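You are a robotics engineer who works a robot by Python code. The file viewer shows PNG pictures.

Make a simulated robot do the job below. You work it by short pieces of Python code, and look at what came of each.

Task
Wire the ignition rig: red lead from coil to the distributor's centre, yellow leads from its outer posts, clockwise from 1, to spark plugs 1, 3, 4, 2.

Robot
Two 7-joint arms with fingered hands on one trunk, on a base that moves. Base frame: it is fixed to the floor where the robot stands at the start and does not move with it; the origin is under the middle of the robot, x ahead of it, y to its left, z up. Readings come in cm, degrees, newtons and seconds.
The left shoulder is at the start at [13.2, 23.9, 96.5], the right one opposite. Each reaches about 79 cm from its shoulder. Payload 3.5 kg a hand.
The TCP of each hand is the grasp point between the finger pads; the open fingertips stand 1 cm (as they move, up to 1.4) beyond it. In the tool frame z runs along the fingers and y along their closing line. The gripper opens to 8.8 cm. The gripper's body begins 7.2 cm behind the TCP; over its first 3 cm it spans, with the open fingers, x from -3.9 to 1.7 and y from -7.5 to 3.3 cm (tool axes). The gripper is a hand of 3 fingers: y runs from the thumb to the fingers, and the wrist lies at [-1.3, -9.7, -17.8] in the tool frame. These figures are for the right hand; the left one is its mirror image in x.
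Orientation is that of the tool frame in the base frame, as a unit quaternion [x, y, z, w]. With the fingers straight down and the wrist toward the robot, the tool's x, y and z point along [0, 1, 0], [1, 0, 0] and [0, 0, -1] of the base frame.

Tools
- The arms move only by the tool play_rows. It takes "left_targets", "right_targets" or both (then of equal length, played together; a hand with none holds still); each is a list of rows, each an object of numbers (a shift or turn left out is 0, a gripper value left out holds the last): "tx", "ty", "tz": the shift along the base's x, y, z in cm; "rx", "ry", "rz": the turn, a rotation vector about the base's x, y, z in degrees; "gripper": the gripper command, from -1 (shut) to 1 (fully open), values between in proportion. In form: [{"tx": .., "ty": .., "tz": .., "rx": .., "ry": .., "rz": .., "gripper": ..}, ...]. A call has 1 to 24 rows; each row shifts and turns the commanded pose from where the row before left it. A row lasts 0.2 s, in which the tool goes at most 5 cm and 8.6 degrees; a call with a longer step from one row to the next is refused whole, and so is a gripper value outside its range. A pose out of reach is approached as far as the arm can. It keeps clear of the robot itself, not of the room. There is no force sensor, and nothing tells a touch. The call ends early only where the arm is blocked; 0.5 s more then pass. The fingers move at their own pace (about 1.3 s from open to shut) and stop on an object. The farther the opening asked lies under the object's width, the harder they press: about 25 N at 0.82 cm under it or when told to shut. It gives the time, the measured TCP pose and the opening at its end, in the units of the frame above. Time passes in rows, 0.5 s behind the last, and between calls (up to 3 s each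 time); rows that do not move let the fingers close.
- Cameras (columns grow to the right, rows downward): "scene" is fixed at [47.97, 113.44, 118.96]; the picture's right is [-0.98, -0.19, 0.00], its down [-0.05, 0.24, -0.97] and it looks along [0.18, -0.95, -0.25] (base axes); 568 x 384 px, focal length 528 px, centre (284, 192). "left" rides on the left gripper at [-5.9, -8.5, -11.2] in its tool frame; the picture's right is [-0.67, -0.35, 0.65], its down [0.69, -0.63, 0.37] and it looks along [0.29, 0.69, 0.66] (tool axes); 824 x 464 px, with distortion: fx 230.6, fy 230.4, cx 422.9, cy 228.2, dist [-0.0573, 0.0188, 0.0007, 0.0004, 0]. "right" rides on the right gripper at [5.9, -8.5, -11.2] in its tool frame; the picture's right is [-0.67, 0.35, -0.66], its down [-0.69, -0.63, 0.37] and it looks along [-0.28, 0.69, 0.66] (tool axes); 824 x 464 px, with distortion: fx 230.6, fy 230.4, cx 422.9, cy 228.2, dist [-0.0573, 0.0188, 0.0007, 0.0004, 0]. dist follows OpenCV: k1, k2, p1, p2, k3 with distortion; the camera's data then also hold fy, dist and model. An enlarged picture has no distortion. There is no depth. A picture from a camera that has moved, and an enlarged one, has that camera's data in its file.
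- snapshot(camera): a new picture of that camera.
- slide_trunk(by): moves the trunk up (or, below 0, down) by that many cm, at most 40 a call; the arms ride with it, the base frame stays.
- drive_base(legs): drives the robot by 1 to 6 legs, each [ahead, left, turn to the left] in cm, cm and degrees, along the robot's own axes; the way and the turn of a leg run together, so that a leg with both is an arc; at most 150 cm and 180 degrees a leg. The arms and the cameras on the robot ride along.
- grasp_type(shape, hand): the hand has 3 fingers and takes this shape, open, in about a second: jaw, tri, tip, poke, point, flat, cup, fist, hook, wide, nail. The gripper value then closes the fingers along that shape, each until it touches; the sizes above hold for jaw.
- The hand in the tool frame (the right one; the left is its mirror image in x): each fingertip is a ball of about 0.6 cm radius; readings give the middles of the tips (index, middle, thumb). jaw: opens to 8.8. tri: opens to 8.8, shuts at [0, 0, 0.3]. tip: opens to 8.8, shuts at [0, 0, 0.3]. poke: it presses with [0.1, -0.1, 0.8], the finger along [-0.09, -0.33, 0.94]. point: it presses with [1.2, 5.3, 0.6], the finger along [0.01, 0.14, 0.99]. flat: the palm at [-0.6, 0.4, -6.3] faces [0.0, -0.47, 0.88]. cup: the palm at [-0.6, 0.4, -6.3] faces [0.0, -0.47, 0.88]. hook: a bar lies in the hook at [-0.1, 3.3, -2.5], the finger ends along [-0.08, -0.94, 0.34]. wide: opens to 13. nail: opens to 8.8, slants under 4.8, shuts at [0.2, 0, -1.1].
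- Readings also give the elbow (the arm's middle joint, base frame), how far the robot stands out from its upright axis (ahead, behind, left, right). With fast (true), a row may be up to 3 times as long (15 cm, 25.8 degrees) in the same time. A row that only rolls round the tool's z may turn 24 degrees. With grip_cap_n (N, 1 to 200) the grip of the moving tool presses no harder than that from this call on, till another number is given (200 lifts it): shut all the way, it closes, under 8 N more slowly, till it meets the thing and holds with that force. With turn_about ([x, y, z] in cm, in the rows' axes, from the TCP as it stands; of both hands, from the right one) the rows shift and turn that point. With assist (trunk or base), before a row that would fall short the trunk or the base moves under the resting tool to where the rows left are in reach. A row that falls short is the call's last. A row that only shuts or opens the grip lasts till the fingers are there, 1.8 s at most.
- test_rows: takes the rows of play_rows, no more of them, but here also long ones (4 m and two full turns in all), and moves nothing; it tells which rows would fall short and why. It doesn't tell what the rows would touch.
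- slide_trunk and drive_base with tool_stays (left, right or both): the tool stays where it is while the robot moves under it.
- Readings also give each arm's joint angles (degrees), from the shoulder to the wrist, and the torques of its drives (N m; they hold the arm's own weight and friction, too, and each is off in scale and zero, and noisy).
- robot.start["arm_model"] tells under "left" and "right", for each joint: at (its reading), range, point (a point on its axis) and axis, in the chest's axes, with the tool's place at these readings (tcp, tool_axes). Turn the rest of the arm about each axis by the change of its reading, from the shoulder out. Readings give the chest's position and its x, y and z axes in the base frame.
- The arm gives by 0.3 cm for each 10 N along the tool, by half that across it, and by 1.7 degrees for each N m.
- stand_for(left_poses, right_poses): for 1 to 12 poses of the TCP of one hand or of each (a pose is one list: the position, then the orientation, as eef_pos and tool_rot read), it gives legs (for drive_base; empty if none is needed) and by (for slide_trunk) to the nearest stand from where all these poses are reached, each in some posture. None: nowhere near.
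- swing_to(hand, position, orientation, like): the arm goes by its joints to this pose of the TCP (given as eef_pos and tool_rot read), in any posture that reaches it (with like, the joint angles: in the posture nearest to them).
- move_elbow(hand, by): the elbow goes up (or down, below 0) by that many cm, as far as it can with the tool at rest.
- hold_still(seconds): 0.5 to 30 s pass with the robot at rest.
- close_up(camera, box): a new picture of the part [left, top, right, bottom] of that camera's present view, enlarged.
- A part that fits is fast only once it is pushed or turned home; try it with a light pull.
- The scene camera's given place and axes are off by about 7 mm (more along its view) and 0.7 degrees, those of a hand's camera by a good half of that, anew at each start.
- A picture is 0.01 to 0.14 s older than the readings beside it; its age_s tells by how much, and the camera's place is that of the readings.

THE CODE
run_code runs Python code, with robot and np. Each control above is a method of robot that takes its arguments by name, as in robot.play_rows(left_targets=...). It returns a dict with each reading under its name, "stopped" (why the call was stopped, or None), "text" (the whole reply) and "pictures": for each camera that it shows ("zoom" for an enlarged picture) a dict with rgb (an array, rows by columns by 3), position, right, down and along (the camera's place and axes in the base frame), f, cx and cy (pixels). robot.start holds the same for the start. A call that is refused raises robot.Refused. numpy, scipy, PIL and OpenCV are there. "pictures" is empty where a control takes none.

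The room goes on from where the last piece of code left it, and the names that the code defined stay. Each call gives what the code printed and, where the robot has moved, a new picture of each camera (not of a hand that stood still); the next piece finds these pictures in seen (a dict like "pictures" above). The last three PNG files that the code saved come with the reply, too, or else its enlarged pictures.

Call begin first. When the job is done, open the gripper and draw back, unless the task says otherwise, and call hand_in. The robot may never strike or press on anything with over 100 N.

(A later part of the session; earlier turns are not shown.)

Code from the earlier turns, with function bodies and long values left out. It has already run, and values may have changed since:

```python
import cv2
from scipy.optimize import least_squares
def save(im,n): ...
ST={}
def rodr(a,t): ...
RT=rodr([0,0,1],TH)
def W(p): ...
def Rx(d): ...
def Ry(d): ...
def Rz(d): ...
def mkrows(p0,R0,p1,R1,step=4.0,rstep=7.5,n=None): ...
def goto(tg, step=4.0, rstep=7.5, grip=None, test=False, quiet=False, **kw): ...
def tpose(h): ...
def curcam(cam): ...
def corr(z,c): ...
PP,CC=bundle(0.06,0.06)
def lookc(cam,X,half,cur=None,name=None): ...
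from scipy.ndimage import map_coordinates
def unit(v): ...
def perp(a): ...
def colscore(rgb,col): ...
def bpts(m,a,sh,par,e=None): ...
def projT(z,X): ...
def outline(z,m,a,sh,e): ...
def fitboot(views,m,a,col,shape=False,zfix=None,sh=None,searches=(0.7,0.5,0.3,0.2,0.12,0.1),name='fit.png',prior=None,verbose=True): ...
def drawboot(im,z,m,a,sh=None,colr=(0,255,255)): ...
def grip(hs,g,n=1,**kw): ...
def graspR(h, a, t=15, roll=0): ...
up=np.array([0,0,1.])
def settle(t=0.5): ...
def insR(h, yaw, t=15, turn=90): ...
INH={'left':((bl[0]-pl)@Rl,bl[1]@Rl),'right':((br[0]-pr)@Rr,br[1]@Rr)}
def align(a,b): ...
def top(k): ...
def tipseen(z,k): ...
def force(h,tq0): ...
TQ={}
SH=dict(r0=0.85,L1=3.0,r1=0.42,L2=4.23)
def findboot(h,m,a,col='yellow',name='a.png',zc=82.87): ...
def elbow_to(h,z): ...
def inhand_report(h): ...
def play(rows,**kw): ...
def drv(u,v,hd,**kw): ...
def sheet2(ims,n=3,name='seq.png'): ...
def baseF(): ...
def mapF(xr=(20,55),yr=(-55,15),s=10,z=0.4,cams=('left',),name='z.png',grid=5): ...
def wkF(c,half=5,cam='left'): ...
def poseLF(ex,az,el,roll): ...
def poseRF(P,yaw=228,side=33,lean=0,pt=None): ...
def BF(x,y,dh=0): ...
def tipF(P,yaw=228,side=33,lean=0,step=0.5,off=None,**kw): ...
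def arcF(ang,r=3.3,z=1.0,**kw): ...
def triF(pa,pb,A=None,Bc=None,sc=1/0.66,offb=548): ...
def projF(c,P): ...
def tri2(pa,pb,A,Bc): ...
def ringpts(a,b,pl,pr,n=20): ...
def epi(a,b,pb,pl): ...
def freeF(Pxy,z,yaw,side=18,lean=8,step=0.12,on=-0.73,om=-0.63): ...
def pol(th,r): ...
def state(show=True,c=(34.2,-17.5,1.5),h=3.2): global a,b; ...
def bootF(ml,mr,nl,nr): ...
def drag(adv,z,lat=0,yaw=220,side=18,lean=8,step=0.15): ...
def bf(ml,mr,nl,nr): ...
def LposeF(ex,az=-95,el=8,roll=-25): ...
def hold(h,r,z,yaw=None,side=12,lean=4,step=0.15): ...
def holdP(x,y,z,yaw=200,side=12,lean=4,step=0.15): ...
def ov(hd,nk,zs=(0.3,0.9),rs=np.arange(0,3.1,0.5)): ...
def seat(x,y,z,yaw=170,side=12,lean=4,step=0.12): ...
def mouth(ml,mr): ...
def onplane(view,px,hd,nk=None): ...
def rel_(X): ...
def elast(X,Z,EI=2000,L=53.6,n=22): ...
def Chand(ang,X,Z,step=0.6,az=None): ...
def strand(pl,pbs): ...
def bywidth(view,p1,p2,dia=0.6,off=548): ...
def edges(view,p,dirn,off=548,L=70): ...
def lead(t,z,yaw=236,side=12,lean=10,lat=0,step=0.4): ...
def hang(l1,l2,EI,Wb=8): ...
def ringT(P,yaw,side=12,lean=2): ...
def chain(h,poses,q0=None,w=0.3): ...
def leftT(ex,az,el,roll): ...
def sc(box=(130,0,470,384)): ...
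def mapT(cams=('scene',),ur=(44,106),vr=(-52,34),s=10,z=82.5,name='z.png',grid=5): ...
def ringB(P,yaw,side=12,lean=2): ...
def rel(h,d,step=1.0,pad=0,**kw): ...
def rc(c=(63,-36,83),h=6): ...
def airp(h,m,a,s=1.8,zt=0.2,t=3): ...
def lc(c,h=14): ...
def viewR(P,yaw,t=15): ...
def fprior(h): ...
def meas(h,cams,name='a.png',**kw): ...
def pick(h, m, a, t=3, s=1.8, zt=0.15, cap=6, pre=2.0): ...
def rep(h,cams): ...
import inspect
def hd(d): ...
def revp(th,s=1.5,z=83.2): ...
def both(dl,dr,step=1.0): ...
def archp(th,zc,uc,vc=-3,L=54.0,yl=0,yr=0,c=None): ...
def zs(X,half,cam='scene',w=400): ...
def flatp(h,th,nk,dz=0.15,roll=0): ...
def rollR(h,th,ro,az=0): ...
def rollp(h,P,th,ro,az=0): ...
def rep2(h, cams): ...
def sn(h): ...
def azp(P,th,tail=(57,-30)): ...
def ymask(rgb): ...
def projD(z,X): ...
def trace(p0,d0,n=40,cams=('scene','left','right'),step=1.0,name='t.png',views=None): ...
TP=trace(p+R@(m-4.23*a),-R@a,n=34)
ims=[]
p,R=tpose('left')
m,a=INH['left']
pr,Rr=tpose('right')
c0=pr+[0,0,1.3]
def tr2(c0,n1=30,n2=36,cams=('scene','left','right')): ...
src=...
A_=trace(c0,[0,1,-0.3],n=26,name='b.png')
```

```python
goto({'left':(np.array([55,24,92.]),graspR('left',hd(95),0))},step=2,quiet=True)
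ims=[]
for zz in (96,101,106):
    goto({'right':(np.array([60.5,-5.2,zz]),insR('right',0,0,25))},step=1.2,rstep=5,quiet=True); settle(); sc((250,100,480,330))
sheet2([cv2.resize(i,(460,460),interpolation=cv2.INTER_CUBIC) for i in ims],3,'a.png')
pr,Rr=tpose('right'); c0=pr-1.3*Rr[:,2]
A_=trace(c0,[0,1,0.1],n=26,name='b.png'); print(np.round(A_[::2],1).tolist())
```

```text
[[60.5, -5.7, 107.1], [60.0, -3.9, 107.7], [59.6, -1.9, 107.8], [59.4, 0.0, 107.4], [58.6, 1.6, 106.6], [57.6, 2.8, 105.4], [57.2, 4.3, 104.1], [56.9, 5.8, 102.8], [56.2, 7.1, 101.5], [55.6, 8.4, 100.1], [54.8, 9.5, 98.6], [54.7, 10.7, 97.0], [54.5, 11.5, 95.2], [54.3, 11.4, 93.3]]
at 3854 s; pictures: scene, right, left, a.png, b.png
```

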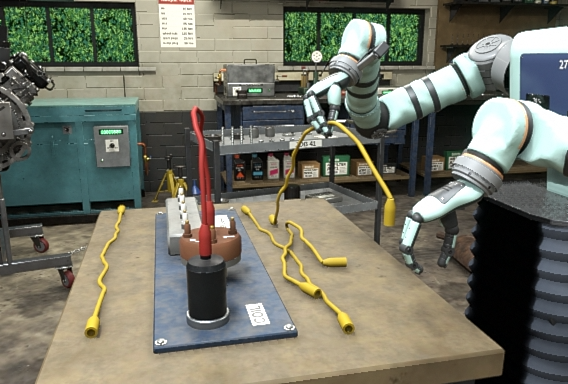

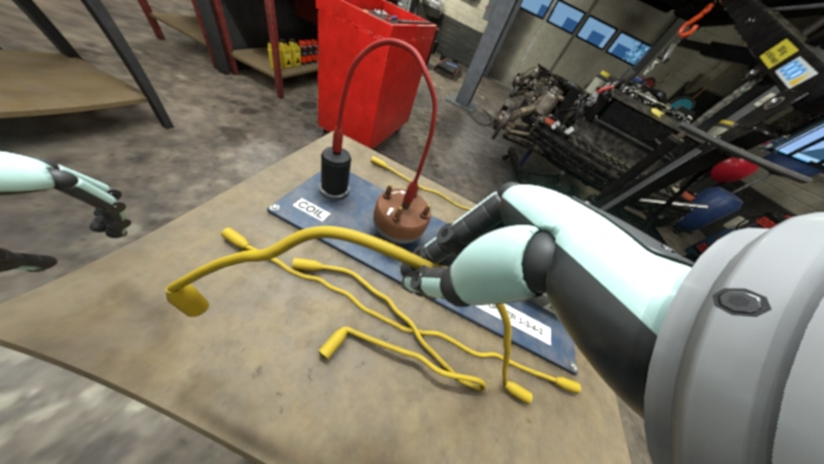

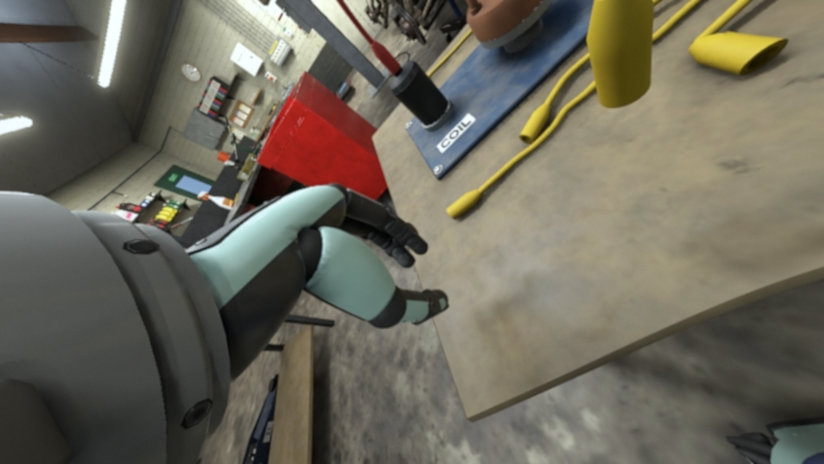

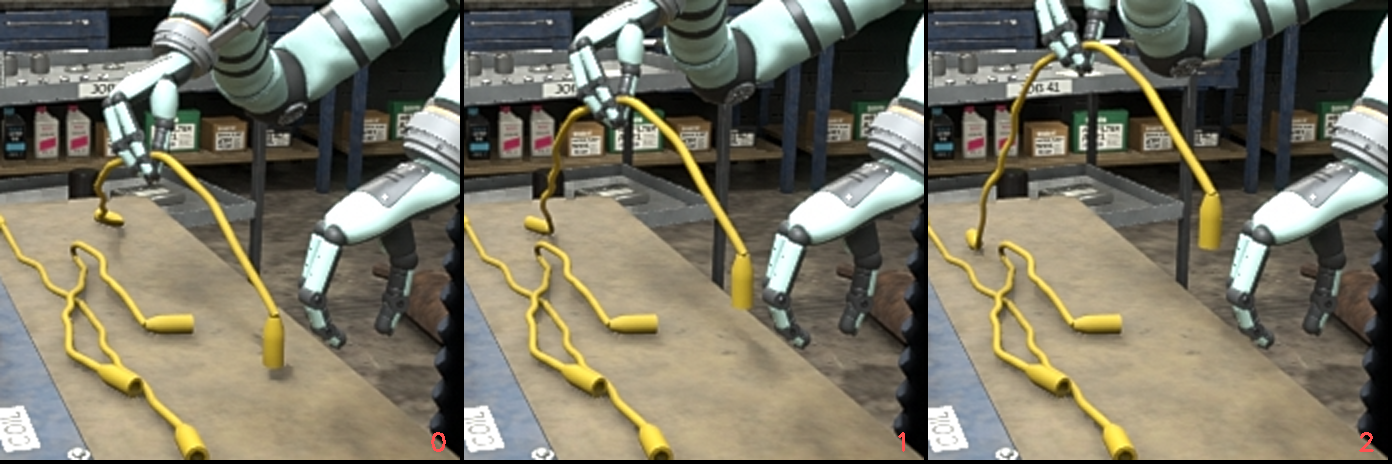

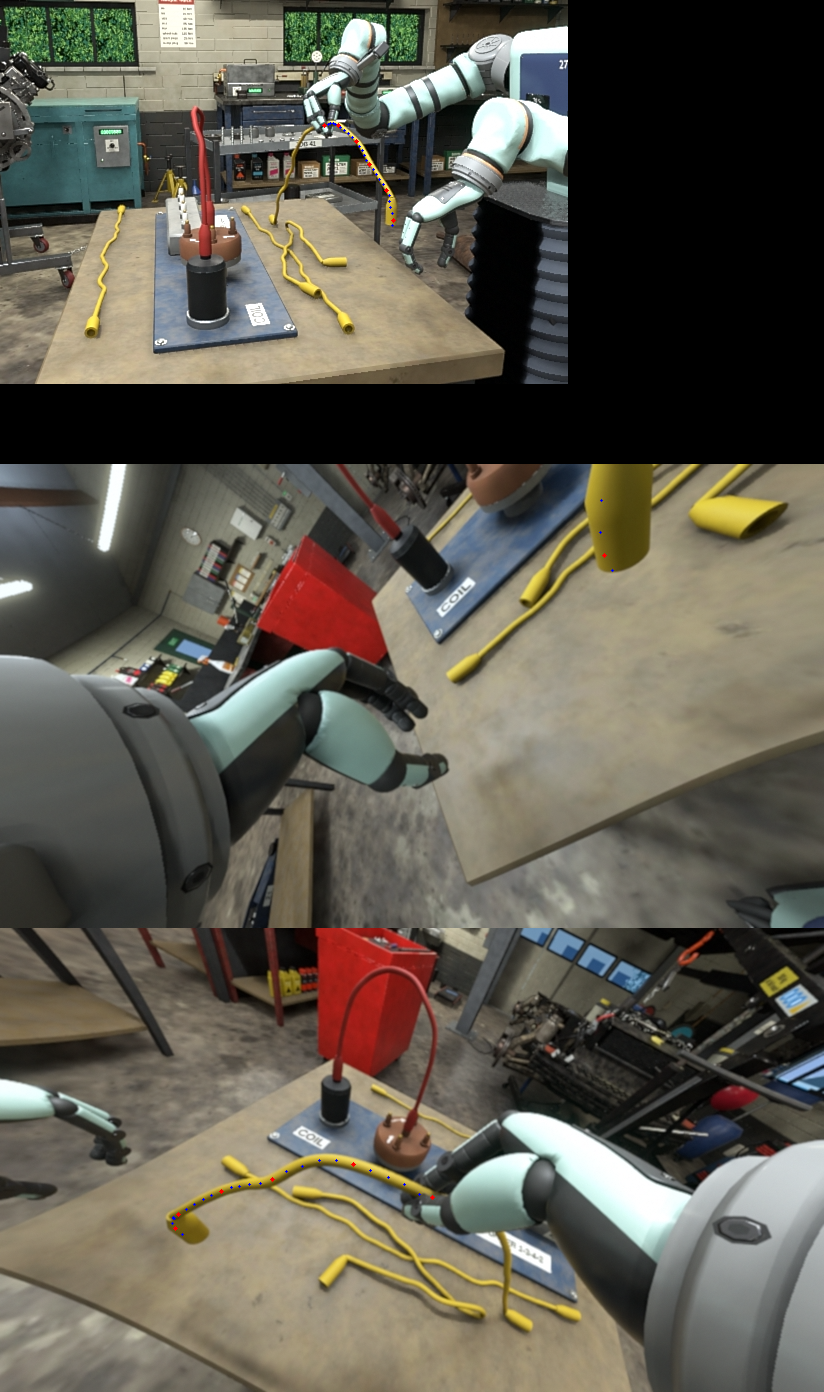

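```python
print(ST['right_joint angles'])
goto({'left':(np.array([54,28,97.]),insR('left',10,0,50))},quiet=True)
goto({'left':(np.array([54,24,97.]),insR('left',30,0,90))})
goto({'right':(np.array([59,-5.2,108.5]),Rz(-15)@insR('right',0,0,28))},step=1,rstep=3)
drv(16,-5,0)
print(tpose('right')[0],tpose('left')[0])
goto({'right':(np.array([68,-7.5,109.]),Rz(-30)@insR('right',0,0,30))},step=1,rstep=3); settle(1)
pr,Rr=tpose('right'); c0=pr-1.3*Rr[:,2]
A_=trace(c0,Rz(-30)@np.array([0,1,0.1]),n=26,name='b.png'); print(np.round(A_[::2],1).tolist())
```

```text
[61.1, 28.9, -27.5, 108.4, 78.2, -113.3, 104.2]
left at [53.99 24.03 96.79] err [-0.01  0.03 -0.21] rot err 0.52 q [ -6.  34.   2. 118.  83. -18.  52.] elb [ 9. 39. 92.] w 2.96
right at [ 59.33  -5.05 108.69] err [0.33 0.15 0.19] rot err 0.16 q [  65.   30.  -31.  114.   80. -126.  131.] elb [ 41. -34. 107.] w 0.03
base [15.6 -5.8 -0.2] None
[ 67.6   -8.79 108.8 ] [62.65 20.36 96.97]
right at [ 68.18  -7.44 108.89] err [ 0.18  0.06 -0.11] rot err 0.37 q [  70.   27.  -38.  112.   82. -139.  157.] elb [ 50. -35. 108.] w 0.03
[[67.8, -8.0, 110.0], [68.1, -6.2, 110.7], [68.4, -4.2, 110.4], [68.4, -2.4, 109.9], [68.6, -0.6, 109.2], [68.9, 1.3, 108.7], [69.3, 2.9, 107.6], [69.6, 4.3, 106.2], [70.0, 5.6, 104.8], [70.3, 6.9, 103.3], [70.5, 8.3, 101.9], [70.4, 9.6, 100.5], [70.2, 10.7, 98.8], [70.5, 11.0, 96.9]]
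at 3865 s; pictures: scene, right, left, b.png
```

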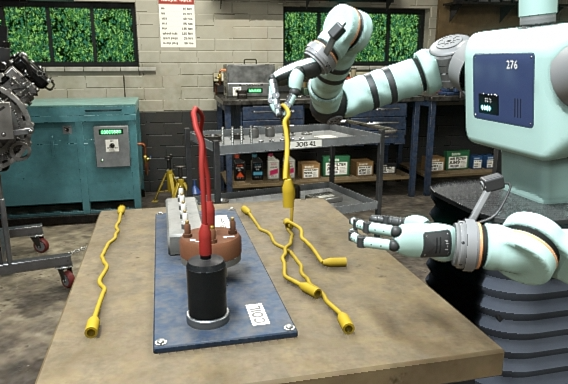

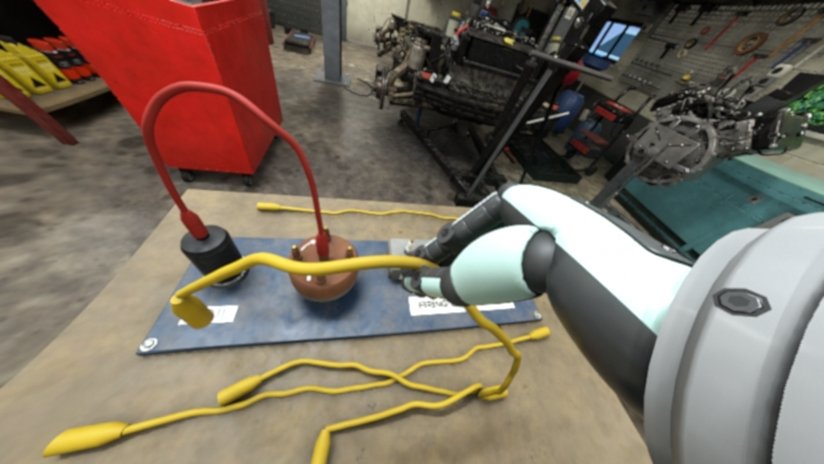

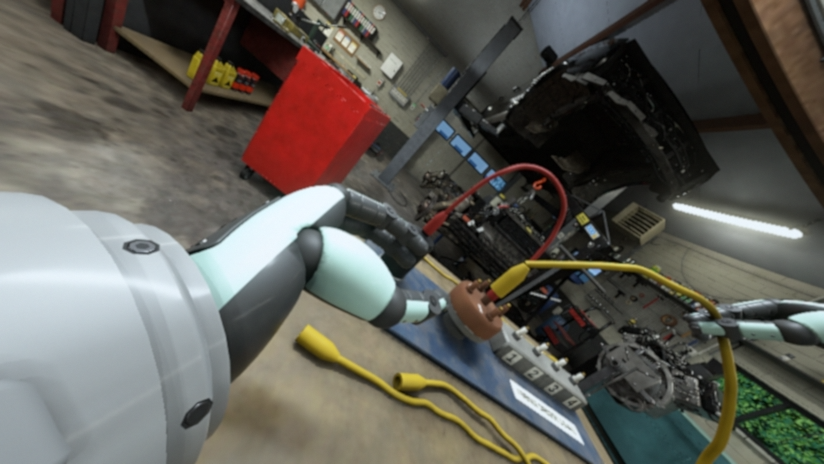

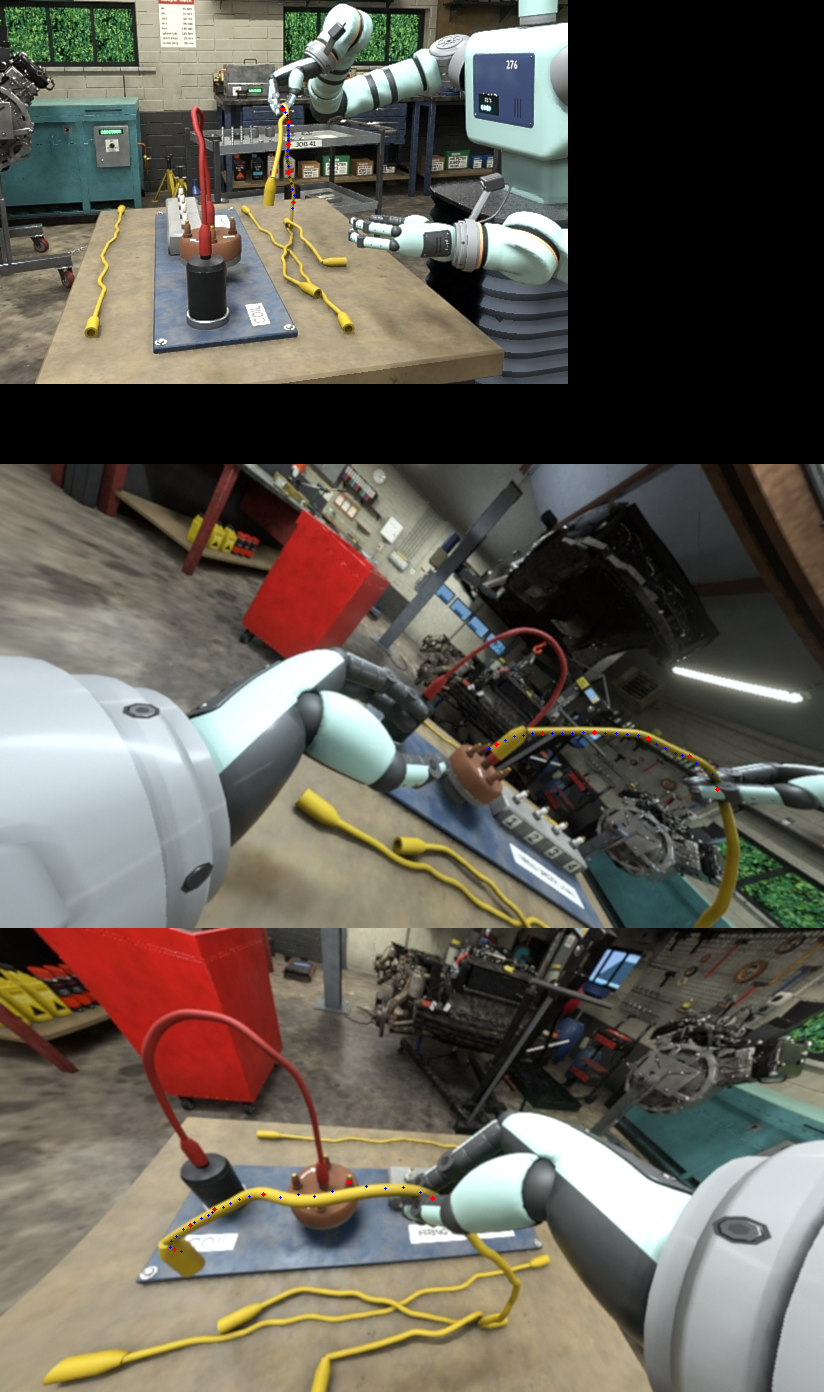

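```python
Rring=Rz(-30)@Rx(35)@Ry(-20)@graspR('right',[0,-1,0],0)
chain('right',[(np.array([68,-7.5,109.]),Rring),(np.array([76,-12,106.]),Rring)])
goto({'right':(np.array([68,-7.5,109.]),Rring)},step=1,rstep=2.5); settle(6)
def hfit(m,a=(0,0,-1),cams=('left','right','scene'),half=4.5,name='a.png'):
    vs=[lookc(c,np.array(m)-2*unit(a),half) for c in cams]
    return fitboot(vs,m,a,'yellow',name=name,searches=(1.8,1.5,1.2,1.0,0.7,0.5,0.3,0.2,0.12))
ims=[]
for i in range(4): zs([70.5,10,98],7); settle(0.5)
sheet2(ims,4,'b.png')
m,a=hfit([71,10.5,95.5])
```

```text
[ 68.  -8. 109.] [44, -17, -19, 115, 1, -120, 102] 0.0 m 6
[ 76. -12. 106.] [48, -5, -12, 104, 6, -106, 99] 0.0 m 18
right at [ 68.05  -7.48 109.13] err [0.05 0.02 0.13] rot err 0.50 q [  66.   21.  -44.  117.   63. -152.  167.] elb [ 49. -32. 105.] w 0.03
mouth [71.51  9.24 96.68] axis [-0.035, -0.056, -0.998] n [37, 68, 77] med 0.036 sd [0.006, 0.009, 0.004, 0.003, 0.003]
at 3879 s; pictures: scene, right, b.png, a.png
```

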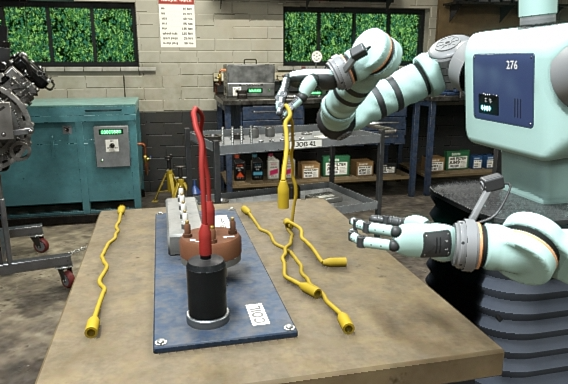

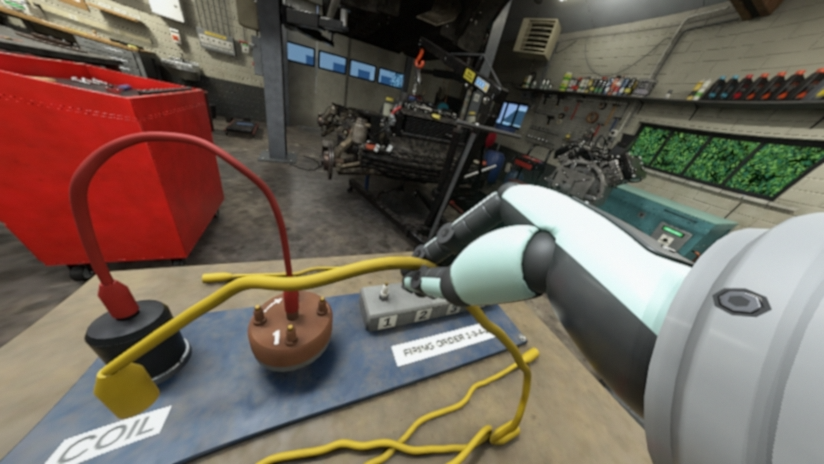

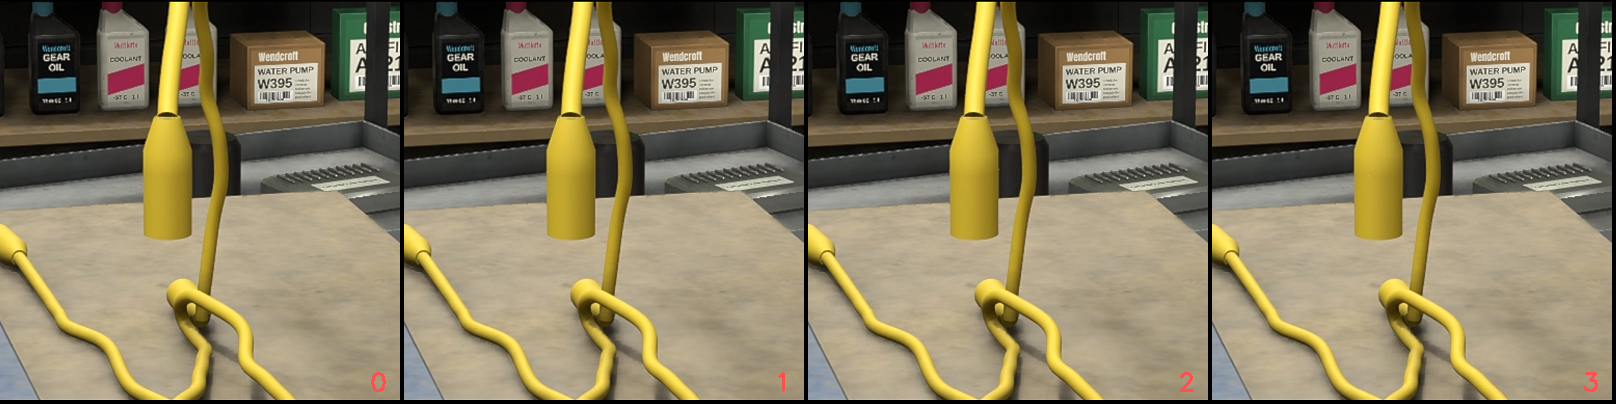

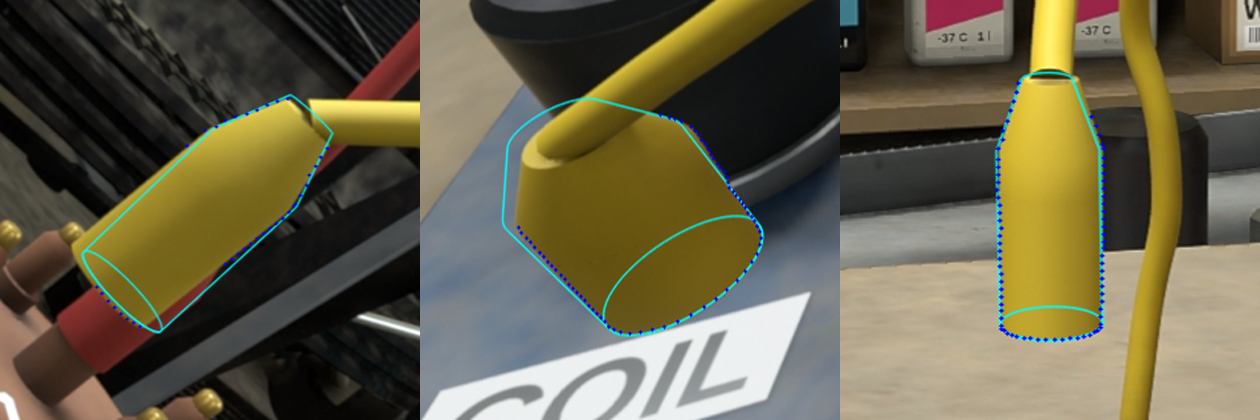

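```python
elbow_to('right',98)
def hangp(h,m,yaw,s=1.9,zt=0.25,t=0):
    R=insR(h,yaw,t); return np.array(m)+s*up-zt*R[:,2],R
p,R=hangp('left',m,48)
goto({'left':(p-5*R[:,2],R)},step=2); settle(2)
m,a=hfit(m,cams=('left','scene'))
p,R=hangp('left',m,48)
goto({'left':(p-2*R[:,2],R)},step=1); settle(1)
m,a=hfit(m,cams=('left','scene'),half=3.5)
```

```text
elbow None [ 45.13 -26.36  98.49] [54.9, 5.3, -31.4, 116.4, 36.6, -143.3, 138.4]
left at [67.53 12.79 98.38] err [-0.07  0.04 -0.2 ] rot err 0.36 q [  2.  -5.   2. 122.  22. -33.  81.] elb [21. 16. 87.] w 2.96
mouth [71.48  9.02 96.56] axis [0.008, -0.005, -1.0] n [67, 81] med 0.015 sd [0.006, 0.005, 0.004, 0.003, 0.003] 
left at [69.79 10.35 98.53] err [-0.01 -0.18  0.07] rot err 0.45 q [  7.  -6.  -1. 117.  12. -31.  89.] elb [23. 15. 87.] w 2.96
mouth [71.49  9.2  96.61] axis [-0.015, -0.002, -1.0] n [53, 58] med 0.014 sd [0.005, 0.006, 0.005, 0.002, 0.003]
at 3886 s; pictures: scene, left, a.png
```

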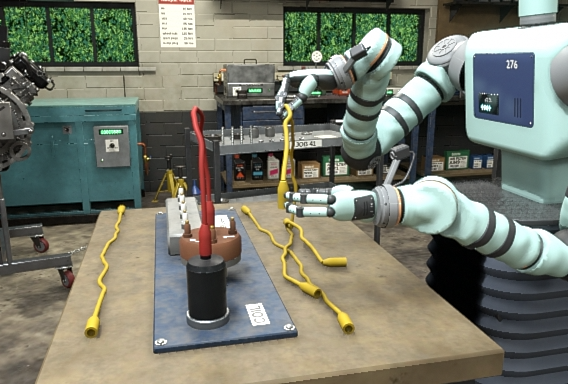

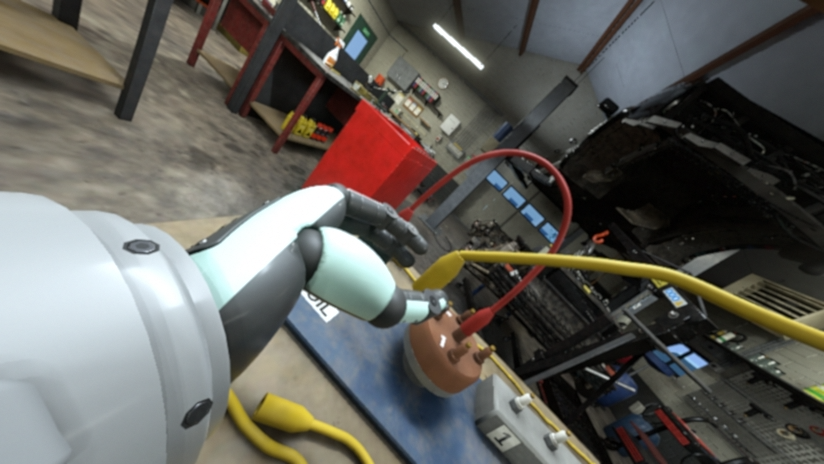

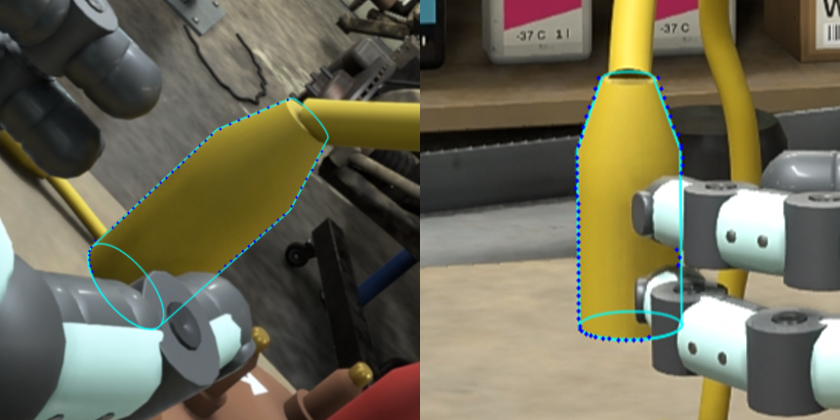

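```python
def airpick(h,m,yaw,s=1.9,zt=0.22,cap=6,t=0):
    p,R=hangp(h,m,yaw,s,zt,t)
    goto({h:(p,R)},step=0.6,quiet=True); settle()
    e=p-tpose(h)[0]
    if np.abs(e).max()>0.1: goto({h:(p+0.6*e,R)},step=0.3,quiet=True)
    print('err',np.round(tpose(h)[0]-p,2))
    grip(h,-0.5,1,grip_cap_n=cap); grip(h,-1,3)
    pp,RR=tpose(h); INH[h]=((np.array(m)-pp)@RR,-up@RR); print('w',ST[h+'_gripper_width'],ST[h+'_fingertips'])
airpick('left',m,48)
ims=[]; rep2('left',['left','right','scene']); sheet2(ims,3,'a.png')
```

```text
err [-0.07 -0.02 -0.11]
w 1.13 [[-0.56, 1.29, 0.31], [0.89, 1.18, 0.41], [-0.06, -1.25, 0.26]]
left in hand (array([ 1.82, -0.31,  0.37]), array([ 1.  , -0.08,  0.02]))
   (s, outward offset) idx/mid/thumb [(2.49, 0.0), (1.04, -0.06), (1.8, 0.07)] t=1 w 1.13 [[-0.56, 1.29, 0.31], [0.89, 1.18, 0.41], [-0.06, -1.25, 0.26]]
at 3891 s; pictures: scene, left, a.png
```

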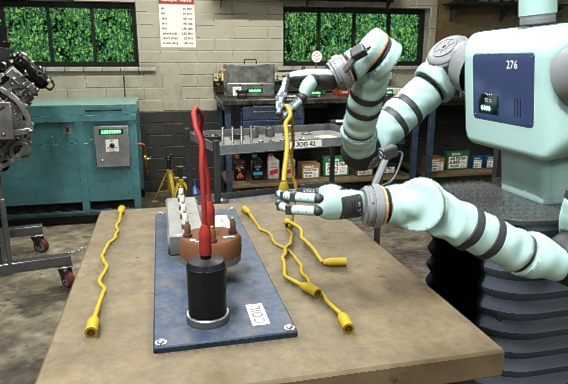

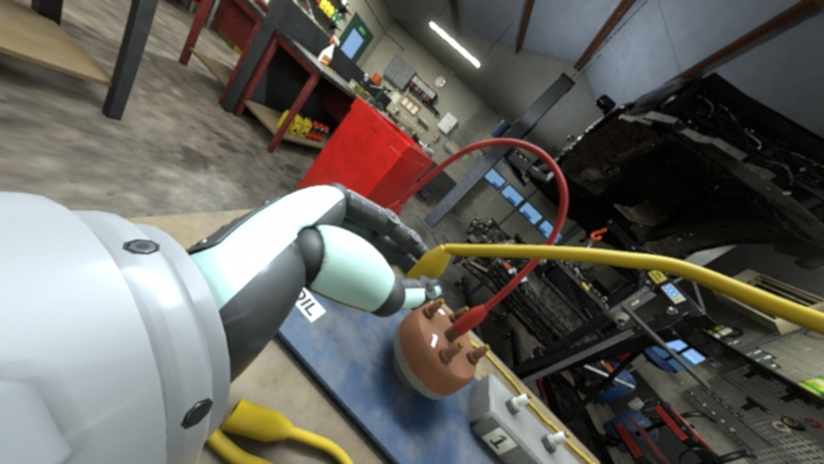

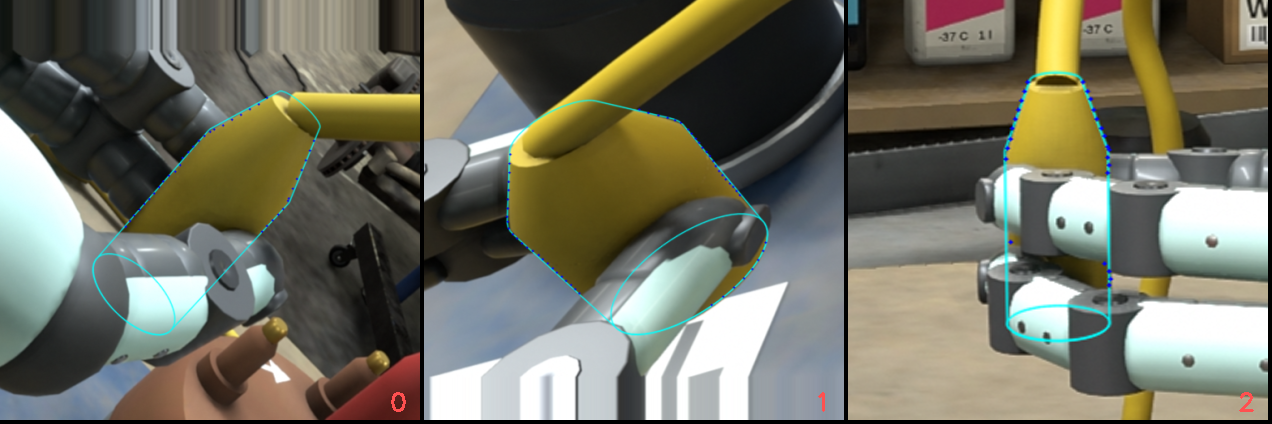

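```python
k='dL'; yaw=46
def bootp(h,mouth,yaw):
    m,a=INH[h]; R=insR(h,yaw,0); R=align(R@a,-up)@R
    return np.array(mouth,float)-R@m,R
pr,Rr=tpose('right')
goto({'left':bootp('left',top(k)+[0,0,3],yaw),'right':(np.array([74,-11.5,108.5]),Rr)},step=1.0,rstep=3,quiet=True)
goto({'left':bootp('left',top(k)+[0,0,0.9],yaw),'right':(np.array([74,-11.5,106.5]),Rr)},step=0.7,rstep=3); settle()
def look_ins(h,k,cams,name='a.png'):
    m,a,vs=meas(h,cams,name=name,verbose=False); inhand_report(h); print('mouth-top',np.round(m-top(k),2),'axis',np.round(a,3),[(z['cam'],np.round(tipseen(z,k),2) if tipseen(z,k) is not None else None) for z in vs]); return m,a,vs
m,a,vs=look_ins('left',k,['left','right','scene']); save(vs[1]['rgb'],'b.png'); save(vs[2]['rgb'],'c.png')
```

```text
left at [81.77  4.84 95.69] err [-0.1  -0.02 -0.07] rot err 0.09 q [ 28.  -1.  -3.  84. -16. -16. 110.] elb [35. 16. 90.] w 1.2
right at [ 73.98 -11.49 106.41] err [-0.02  0.01 -0.09] rot err 0.28 q [  56.   18.  -33.  109.   35. -123.  134.] elb [ 47. -33. 100.] w 0.03
left in hand (array([ 1.69, -0.54, -0.04]), array([ 0.99, -0.13, -0.1 ]))
   (s, outward offset) idx/mid/thumb [(2.45, -0.06), (0.94, -0.36), (1.72, -0.08)] t=-6 w 1.2 [[-0.53, 1.21, 0.28], [1.02, 1.2, 0.42], [-0.12, -1.23, 0.22]]
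mouth-top [-0.56  0.09  0.95] axis [-0.13  0.05 -0.99] [('left', None), ('right', array([-0.13, -0.01, -0.1 ])), ('scene', None)]
at 3896 s; pictures: scene, right, left, a.png, b.png, c.png
```

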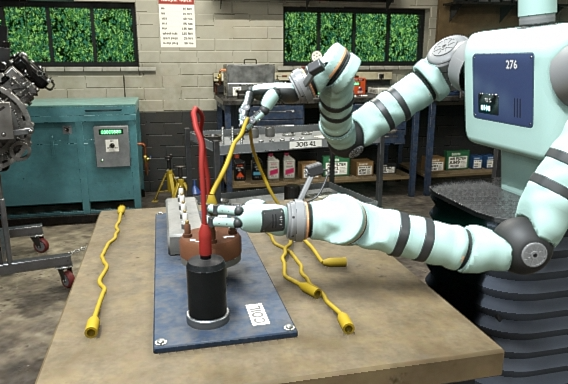

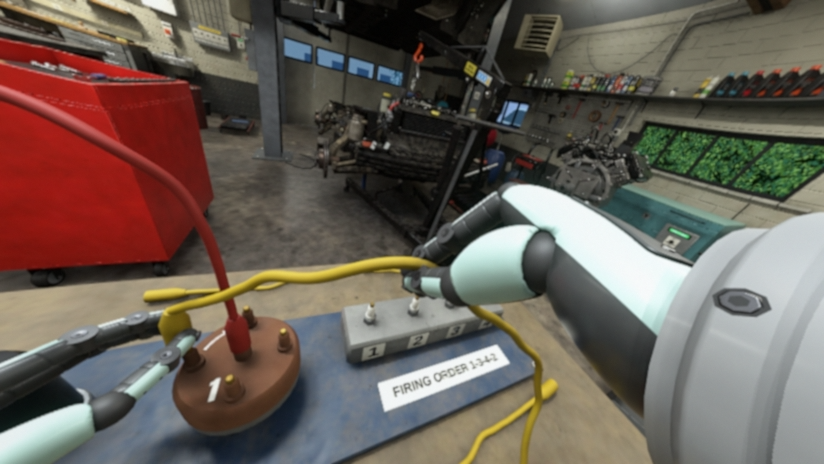

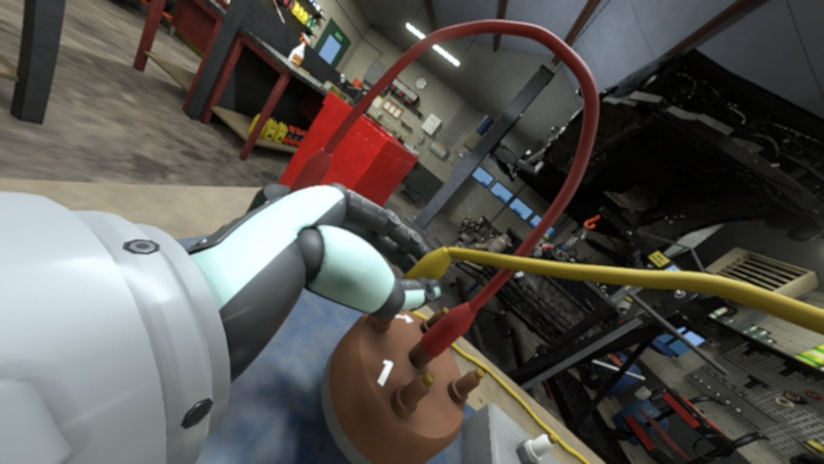

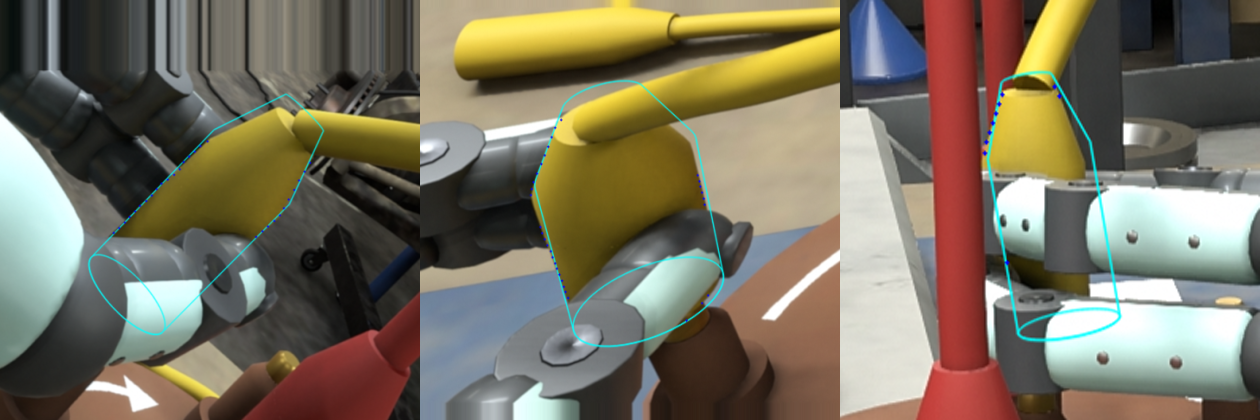

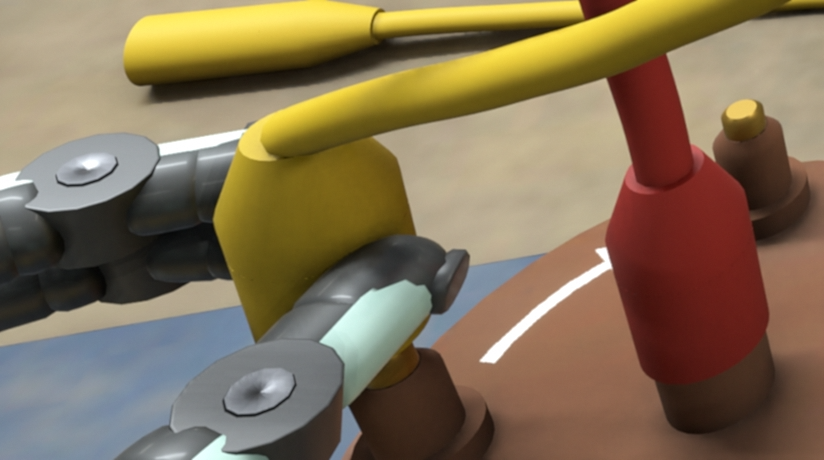

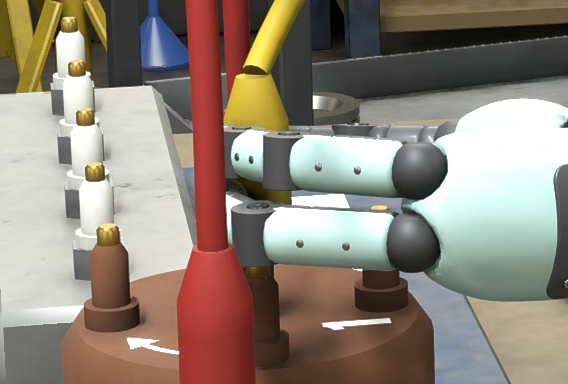

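```python
for x0 in (2.1,2.3):
    INH['left']=(np.array([x0,-0.05,0.3]),np.array([1,0,0.]))
    m,a,vs=look_ins('left',k,['left','right','scene'])
```

```text
left in hand (array([ 1.7 , -0.53, -0.03]), array([ 0.99, -0.13, -0.1 ]))
   (s, outward offset) idx/mid/thumb [(2.46, -0.06), (0.95, -0.36), (1.73, -0.08)] t=-6 w 1.2 [[-0.53, 1.21, 0.28], [1.02, 1.2, 0.42], [-0.12, -1.23, 0.22]]
mouth-top [-0.55  0.09  0.94] axis [-0.13  0.05 -0.99] [('left', None), ('right', array([-0.13, -0.01, -0.1 ])), ('scene', array([-0.01,  0.05, -0.15]))]
left in hand (array([ 1.7 , -0.54, -0.03]), array([ 0.99, -0.14, -0.1 ]))
   (s, outward offset) idx/mid/thumb [(2.47, -0.06), (0.95, -0.36), (1.73, -0.08)] t=-6 w 1.2 [[-0.53, 1.21, 0.28], [1.02, 1.2, 0.42], [-0.12, -1.23, 0.22]]
mouth-top [-0.56  0.09  0.94] axis [-0.13  0.05 -0.99] [('left', None), ('right', array([-0.12, -0.01, -0.1 ])), ('scene', array([-0.02,  0.05, -0.15]))]
at 3896 s; pictures: a.png
```

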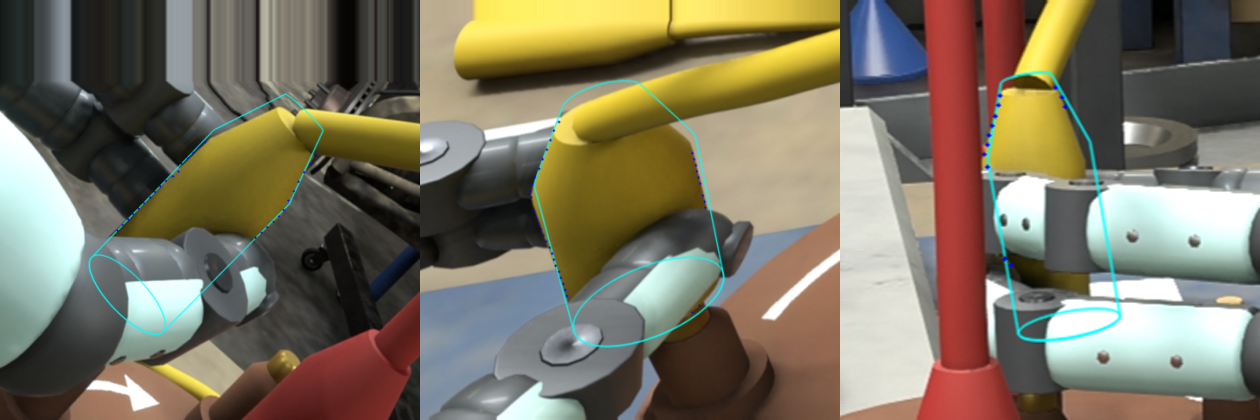

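```python
o=[]
for z in vs:
    S_=colscore(z['rgb'],'yellow'); o.append(cv2.resize((np.clip(S_,0,1)*255).astype(np.uint8),None,fx=0.7*464/S_.shape[0],fy=0.7*464/S_.shape[0]))
save(np.hstack(o),'a.png')
for z in vs: print(z['cam'],z['rgb'].shape,z['f'])
z=vs[1]; 
for (x,y) in ((300,200),(380,200),(430,180),(470,230),(200,150),(500,330),(390,370)): print((x,y),z['rgb'][y,x],cv2.cvtColor(z['rgb'][y:y+1,x:x+1].copy(),cv2.COLOR_RGB2HSV)[0,0])
```

```text
left (460, 824, 3) 1160.9
right (460, 824, 3) 1296.2
scene (384, 568, 3) 3165.1
(300, 200) [117  98  23] [ 24 205 117]
(380, 200) [110  88  18] [ 23 213 110]
(430, 180) [189 175 148] [ 20  55 189]
(470, 230) [185 172 147] [ 20  52 185]
(200, 150) [102 105 103] [ 70   7 105]
(500, 330) [255 255 255] [  0   0 255]
(390, 370) [57 41 17] [ 18 179  57]
at 3896 s; pictures: a.png
```

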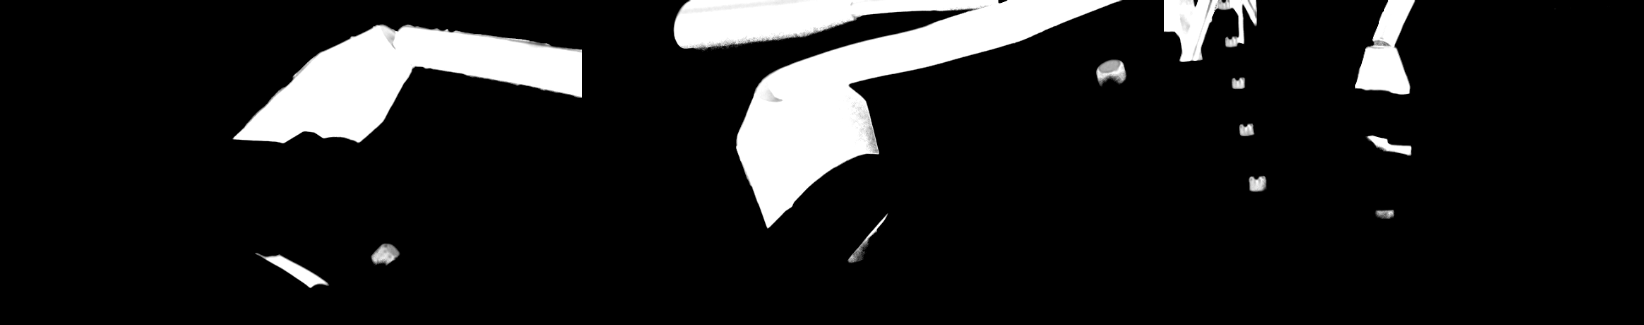

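```python
def fit2(views,m,a,col='yellow',searches=(0.6,0.45,0.3,0.2,0.15,0.12),name='a.png',prior=None,offsd=0.06,zfix=None):
    sh=dict(SH); m=np.array(m,float); a=unit(a); scs=[colscore(z['rgb'],col) for z in views]; nv=len(views); off=np.zeros((nv,2))
    gr=[]
    for S in scs:
        g=cv2.GaussianBlur(S,(0,0),2.5); gr.append((cv2.Sobel(g,cv2.CV_64F,1,0),cv2.Sobel(g,cv2.CV_64F,0,1)))
    for rad in searches:
        e=perp(a)[0]; b,c=perp(a); data=[]
        for iv,(z,S,(gx,gy)) in enumerate(zip(views,scs,gr)):
            par,N,s=outline(z,m,a,sh,e); uv=projT(z,bpts(m,a,sh,par,e))+off[iv]*s; K=max(4,int(rad*s)); ts=np.arange(-K-3,K+3.01,0.5)
            pts=uv[:,None]+ts[None,:,None]*N[:,None]
            v=map_coordinates(S,[pts[...,1]-0.5,pts[...,0]-0.5],order=1,mode='constant',cval=np.nan); keep=[];tg=[]
            for i in range(len(par)):
                cr=[k for k in range(6,len(ts)-7) if v[i,k]>=0.5>v[i,k+1] and v[i,k-5]>0.55 and v[i,k+6]<0.4]
                for k in sorted(cr,key=lambda k:abs(ts[k])):
                    t=ts[k]+0.5*(v[i,k]-0.5)/(v[i,k]-v[i,k+1]); x=uv[i]+t*N[i]; ix,iy=int(x[0]),int(x[1])
                    g=-np.array([gx[iy,ix],gy[iy,ix]])
                    if g@N[i]>(0.95 if rad>0.25 else 0.975)*np.linalg.norm(g): keep.append(i); tg.append(x); break
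            if keep: data.append((iv,z,par[keep],N[keep],np.array(tg),s))
        def un(x): return m+x[:3],unit(a+x[3]*b+x[4]*c),off+x[5:].reshape(nv,2)
        def res(x):
            m2,a2,o2=un(x); o=[((projT(z,bpts(m2,a2,sh,par,e))+o2[iv]*s-tg)*N).sum(1)/s/0.02 for iv,z,par,N,tg,s in data]
            ex=[x[:3]/1.0,x[3:5]/0.3,np.tile(o2.ravel()/offsd*0.7,2)]
            if zfix is not None: ex.append(np.tile([(m2[2]-zfix)/0.05,a2[2]/0.02],10))
            if prior is not None: ex.append(prior(m2,a2))
            return np.concatenate(o+ex)
        s_=least_squares(res,np.zeros(5+2*nv),loss='soft_l1',f_scale=max(1,rad/0.12)); m,a,off=un(s_.x)
    rr=res(s_.x); n=sum(len(d[2]) for d in data)
    print('   fit n',[len(d[2]) for d in data],'med %.3f'%(np.median(np.abs(rr[:n]))*0.02),'off',np.round(off,2).tolist())
    if name:
        o=[]
        for iv,z in enumerate(views):
            im=np.ascontiguousarray(z['rgb']).copy(); drawboot(im,z,m,a,sh)
            for d in data:
                if d[0]==iv:
                    for t in d[4]: cv2.circle(im,tuple((t-0.5).round().astype(int).tolist()),1,(0,0,255),-1)
            cc=projT(z,m-1.3*a)[0]; s2=z['f']/((W(m)-z['position'])@z['along']); w=int(max(7.5*s2,150))
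            o.append(cv2.resize(cv2.getRectSubPix(im,(w,w),tuple(map(float,cc))),(420,420),interpolation=cv2.INTER_AREA if w>420 else cv2.INTER_CUBIC))
        save(np.hstack(o),name)
    return m,a
def regview(z,refs):
    o=[]
    for r in refs:
        uv=projT(z,PP[r][None])[0]; H,Wd=z['rgb'].shape[:2]
        if 20<uv[0]<Wd-20 and 20<uv[1]<H-20:
            t=tipseen(z,r)
            if t is not None and np.linalg.norm(t)<0.5: o.append((r,t))
    print('   ',z['cam'],[(r,np.round(t,2).tolist()) for r,t in o])
    if o: z=dict(z); z['position']=z['position']-RT@np.median([t for r,t in o],0)
    return z
def look2(h,k,cams,refs=(),half=4.5,name='a.png',**kw):
    p,R=tpose(h); m,a=p+R@INH[h][0],R@INH[h][1]
    vs=[regview(lookc(c,m-0.3*a,half),refs) for c in cams]
    m,a=fit2(vs,m,a,name=name,prior=fprior(h),**kw); INH[h]=((m-p)@R,a@R); print('   INH',np.round(INH[h][0],2),np.round(INH[h][1],2)); inhand_report(h)
    print('mouth-top',np.round(m-top(k),2),'axis',np.round(a,3)); return m,a,vs
INH['left']=(np.array([2.0,-0.1,0.3]),np.array([1,0,0.]))
m,a,vs=look2('left',k,['left','right','scene'],refs=('d1','dF','dR'))
```

```text
left [('dF', [0.02, 0.04, 0.03])]
    right [('d1', [-0.12, 0.12, -0.04]), ('dF', [-0.07, 0.11, -0.03])]
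    scene [('dF', [-0.0, -0.0, 0.0])]
   fit n [33, 43, 17] med 0.012 off [[0.01, 0.11], [-0.04, 0.02], [0.0, -0.04]]
   INH [ 1.95 -0.13  0.35] [ 1.   -0.01 -0.01]
   (s, outward offset) idx/mid/thumb [(2.49, 0.1), (0.94, -0.06), (2.05, 0.15)] t=-1 w 1.2 [[-0.53, 1.21, 0.28], [1.02, 1.2, 0.42], [-0.12, -1.23, 0.22]]
mouth-top [0.01 0.14 0.72] axis [ 0.02  0.07 -1.  ]
at 3896 s; pictures: a.png
```

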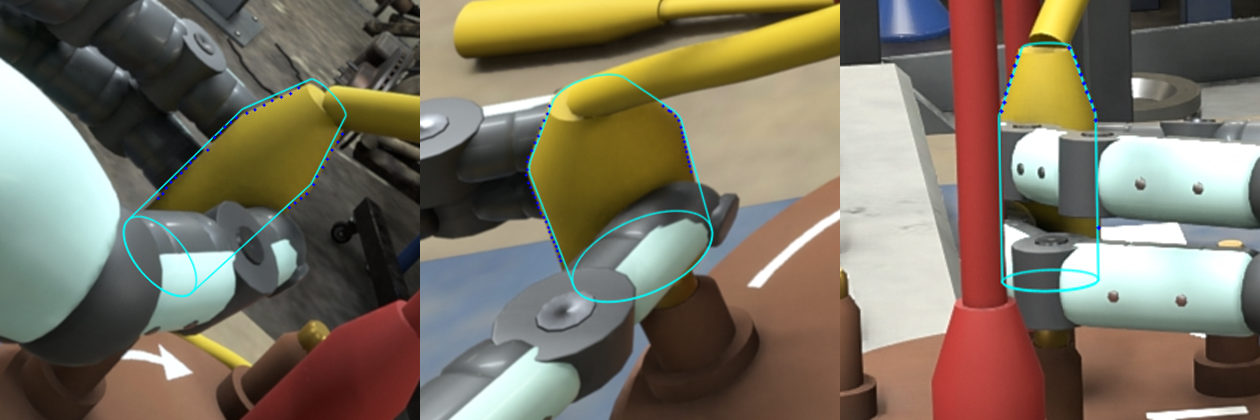

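```python
def servo(h,k,m,a,dz,step=0.3,gain=1.0,ring=None):
    p,R=tpose(h); Q=rodr(unit(np.cross(a,-up)+1e-9),gain*np.arccos(np.clip(-a[2],-1,1))); tgt=top(k)+dz*up
    p2=tgt+Q@(p-m)
    rows={h:mkrows(W(p),RT@R,W(p2),RT@Q@R,step,2.0)+[dict(tx=0)]}
    return play(rows)
cams=['left','right','scene']; refs=('d1','dF','dR')
servo('left',k,m,a,0.35); m,a,vs=look2('left',k,cams,refs)
TQ['left']=np.array(ST['left_joint torques'])
servo('left',k,m,a,-0.5,gain=0.5); m,a,vs=look2('left',k,cams,refs,name='b.png'); print(force('left',TQ['left']))
```

```text
left [('dF', [0.01, 0.01, 0.01])]
    right [('d1', [-0.12, 0.12, -0.04]), ('dF', [-0.08, 0.12, -0.04])]
    scene [('dF', [0.0, 0.0, -0.0])]
   fit n [34, 43, 18] med 0.013 off [[-0.02, 0.05], [0.0, 0.04], [-0.02, -0.04]]
   INH [ 2.01 -0.14  0.12] [ 1.    0.02 -0.05]
   (s, outward offset) idx/mid/thumb [(2.52, -0.03), (0.93, -0.11), (2.16, 0.01)] t=-3 w 1.21 [[-0.53, 1.21, 0.28], [1.06, 1.24, 0.28], [-0.12, -1.23, 0.22]]
mouth-top [0.03 0.17 0.28] axis [-0.01  0.05 -1.  ]
    left [('dF', [-0.03, -0.16, 0.04])]
    right [('d1', [-0.0, -0.01, -0.0])]
    scene [('dF', [-0.0, 0.0, -0.01])]
   fit n [31, 41, 19] med 0.012 off [[-0.02, 0.06], [-0.03, 0.02], [0.03, -0.07]]
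   INH [ 2.   -0.21  0.17] [ 0.99  0.06 -0.09]
   (s, outward offset) idx/mid/thumb [(2.48, 0.07), (0.86, -0.03), (1.92, 0.11)] t=-5 w 1.21 [[-0.56, 1.13, 0.32], [1.06, 1.24, 0.28], [0.15, -1.42, 0.23]]
mouth-top [ 0.08 -0.06 -0.48] axis [-0.    0.07 -1.  ]
[ 0.98  0.22 -0.95]
at 3898 s; pictures: scene, left, a.png, b.png
```

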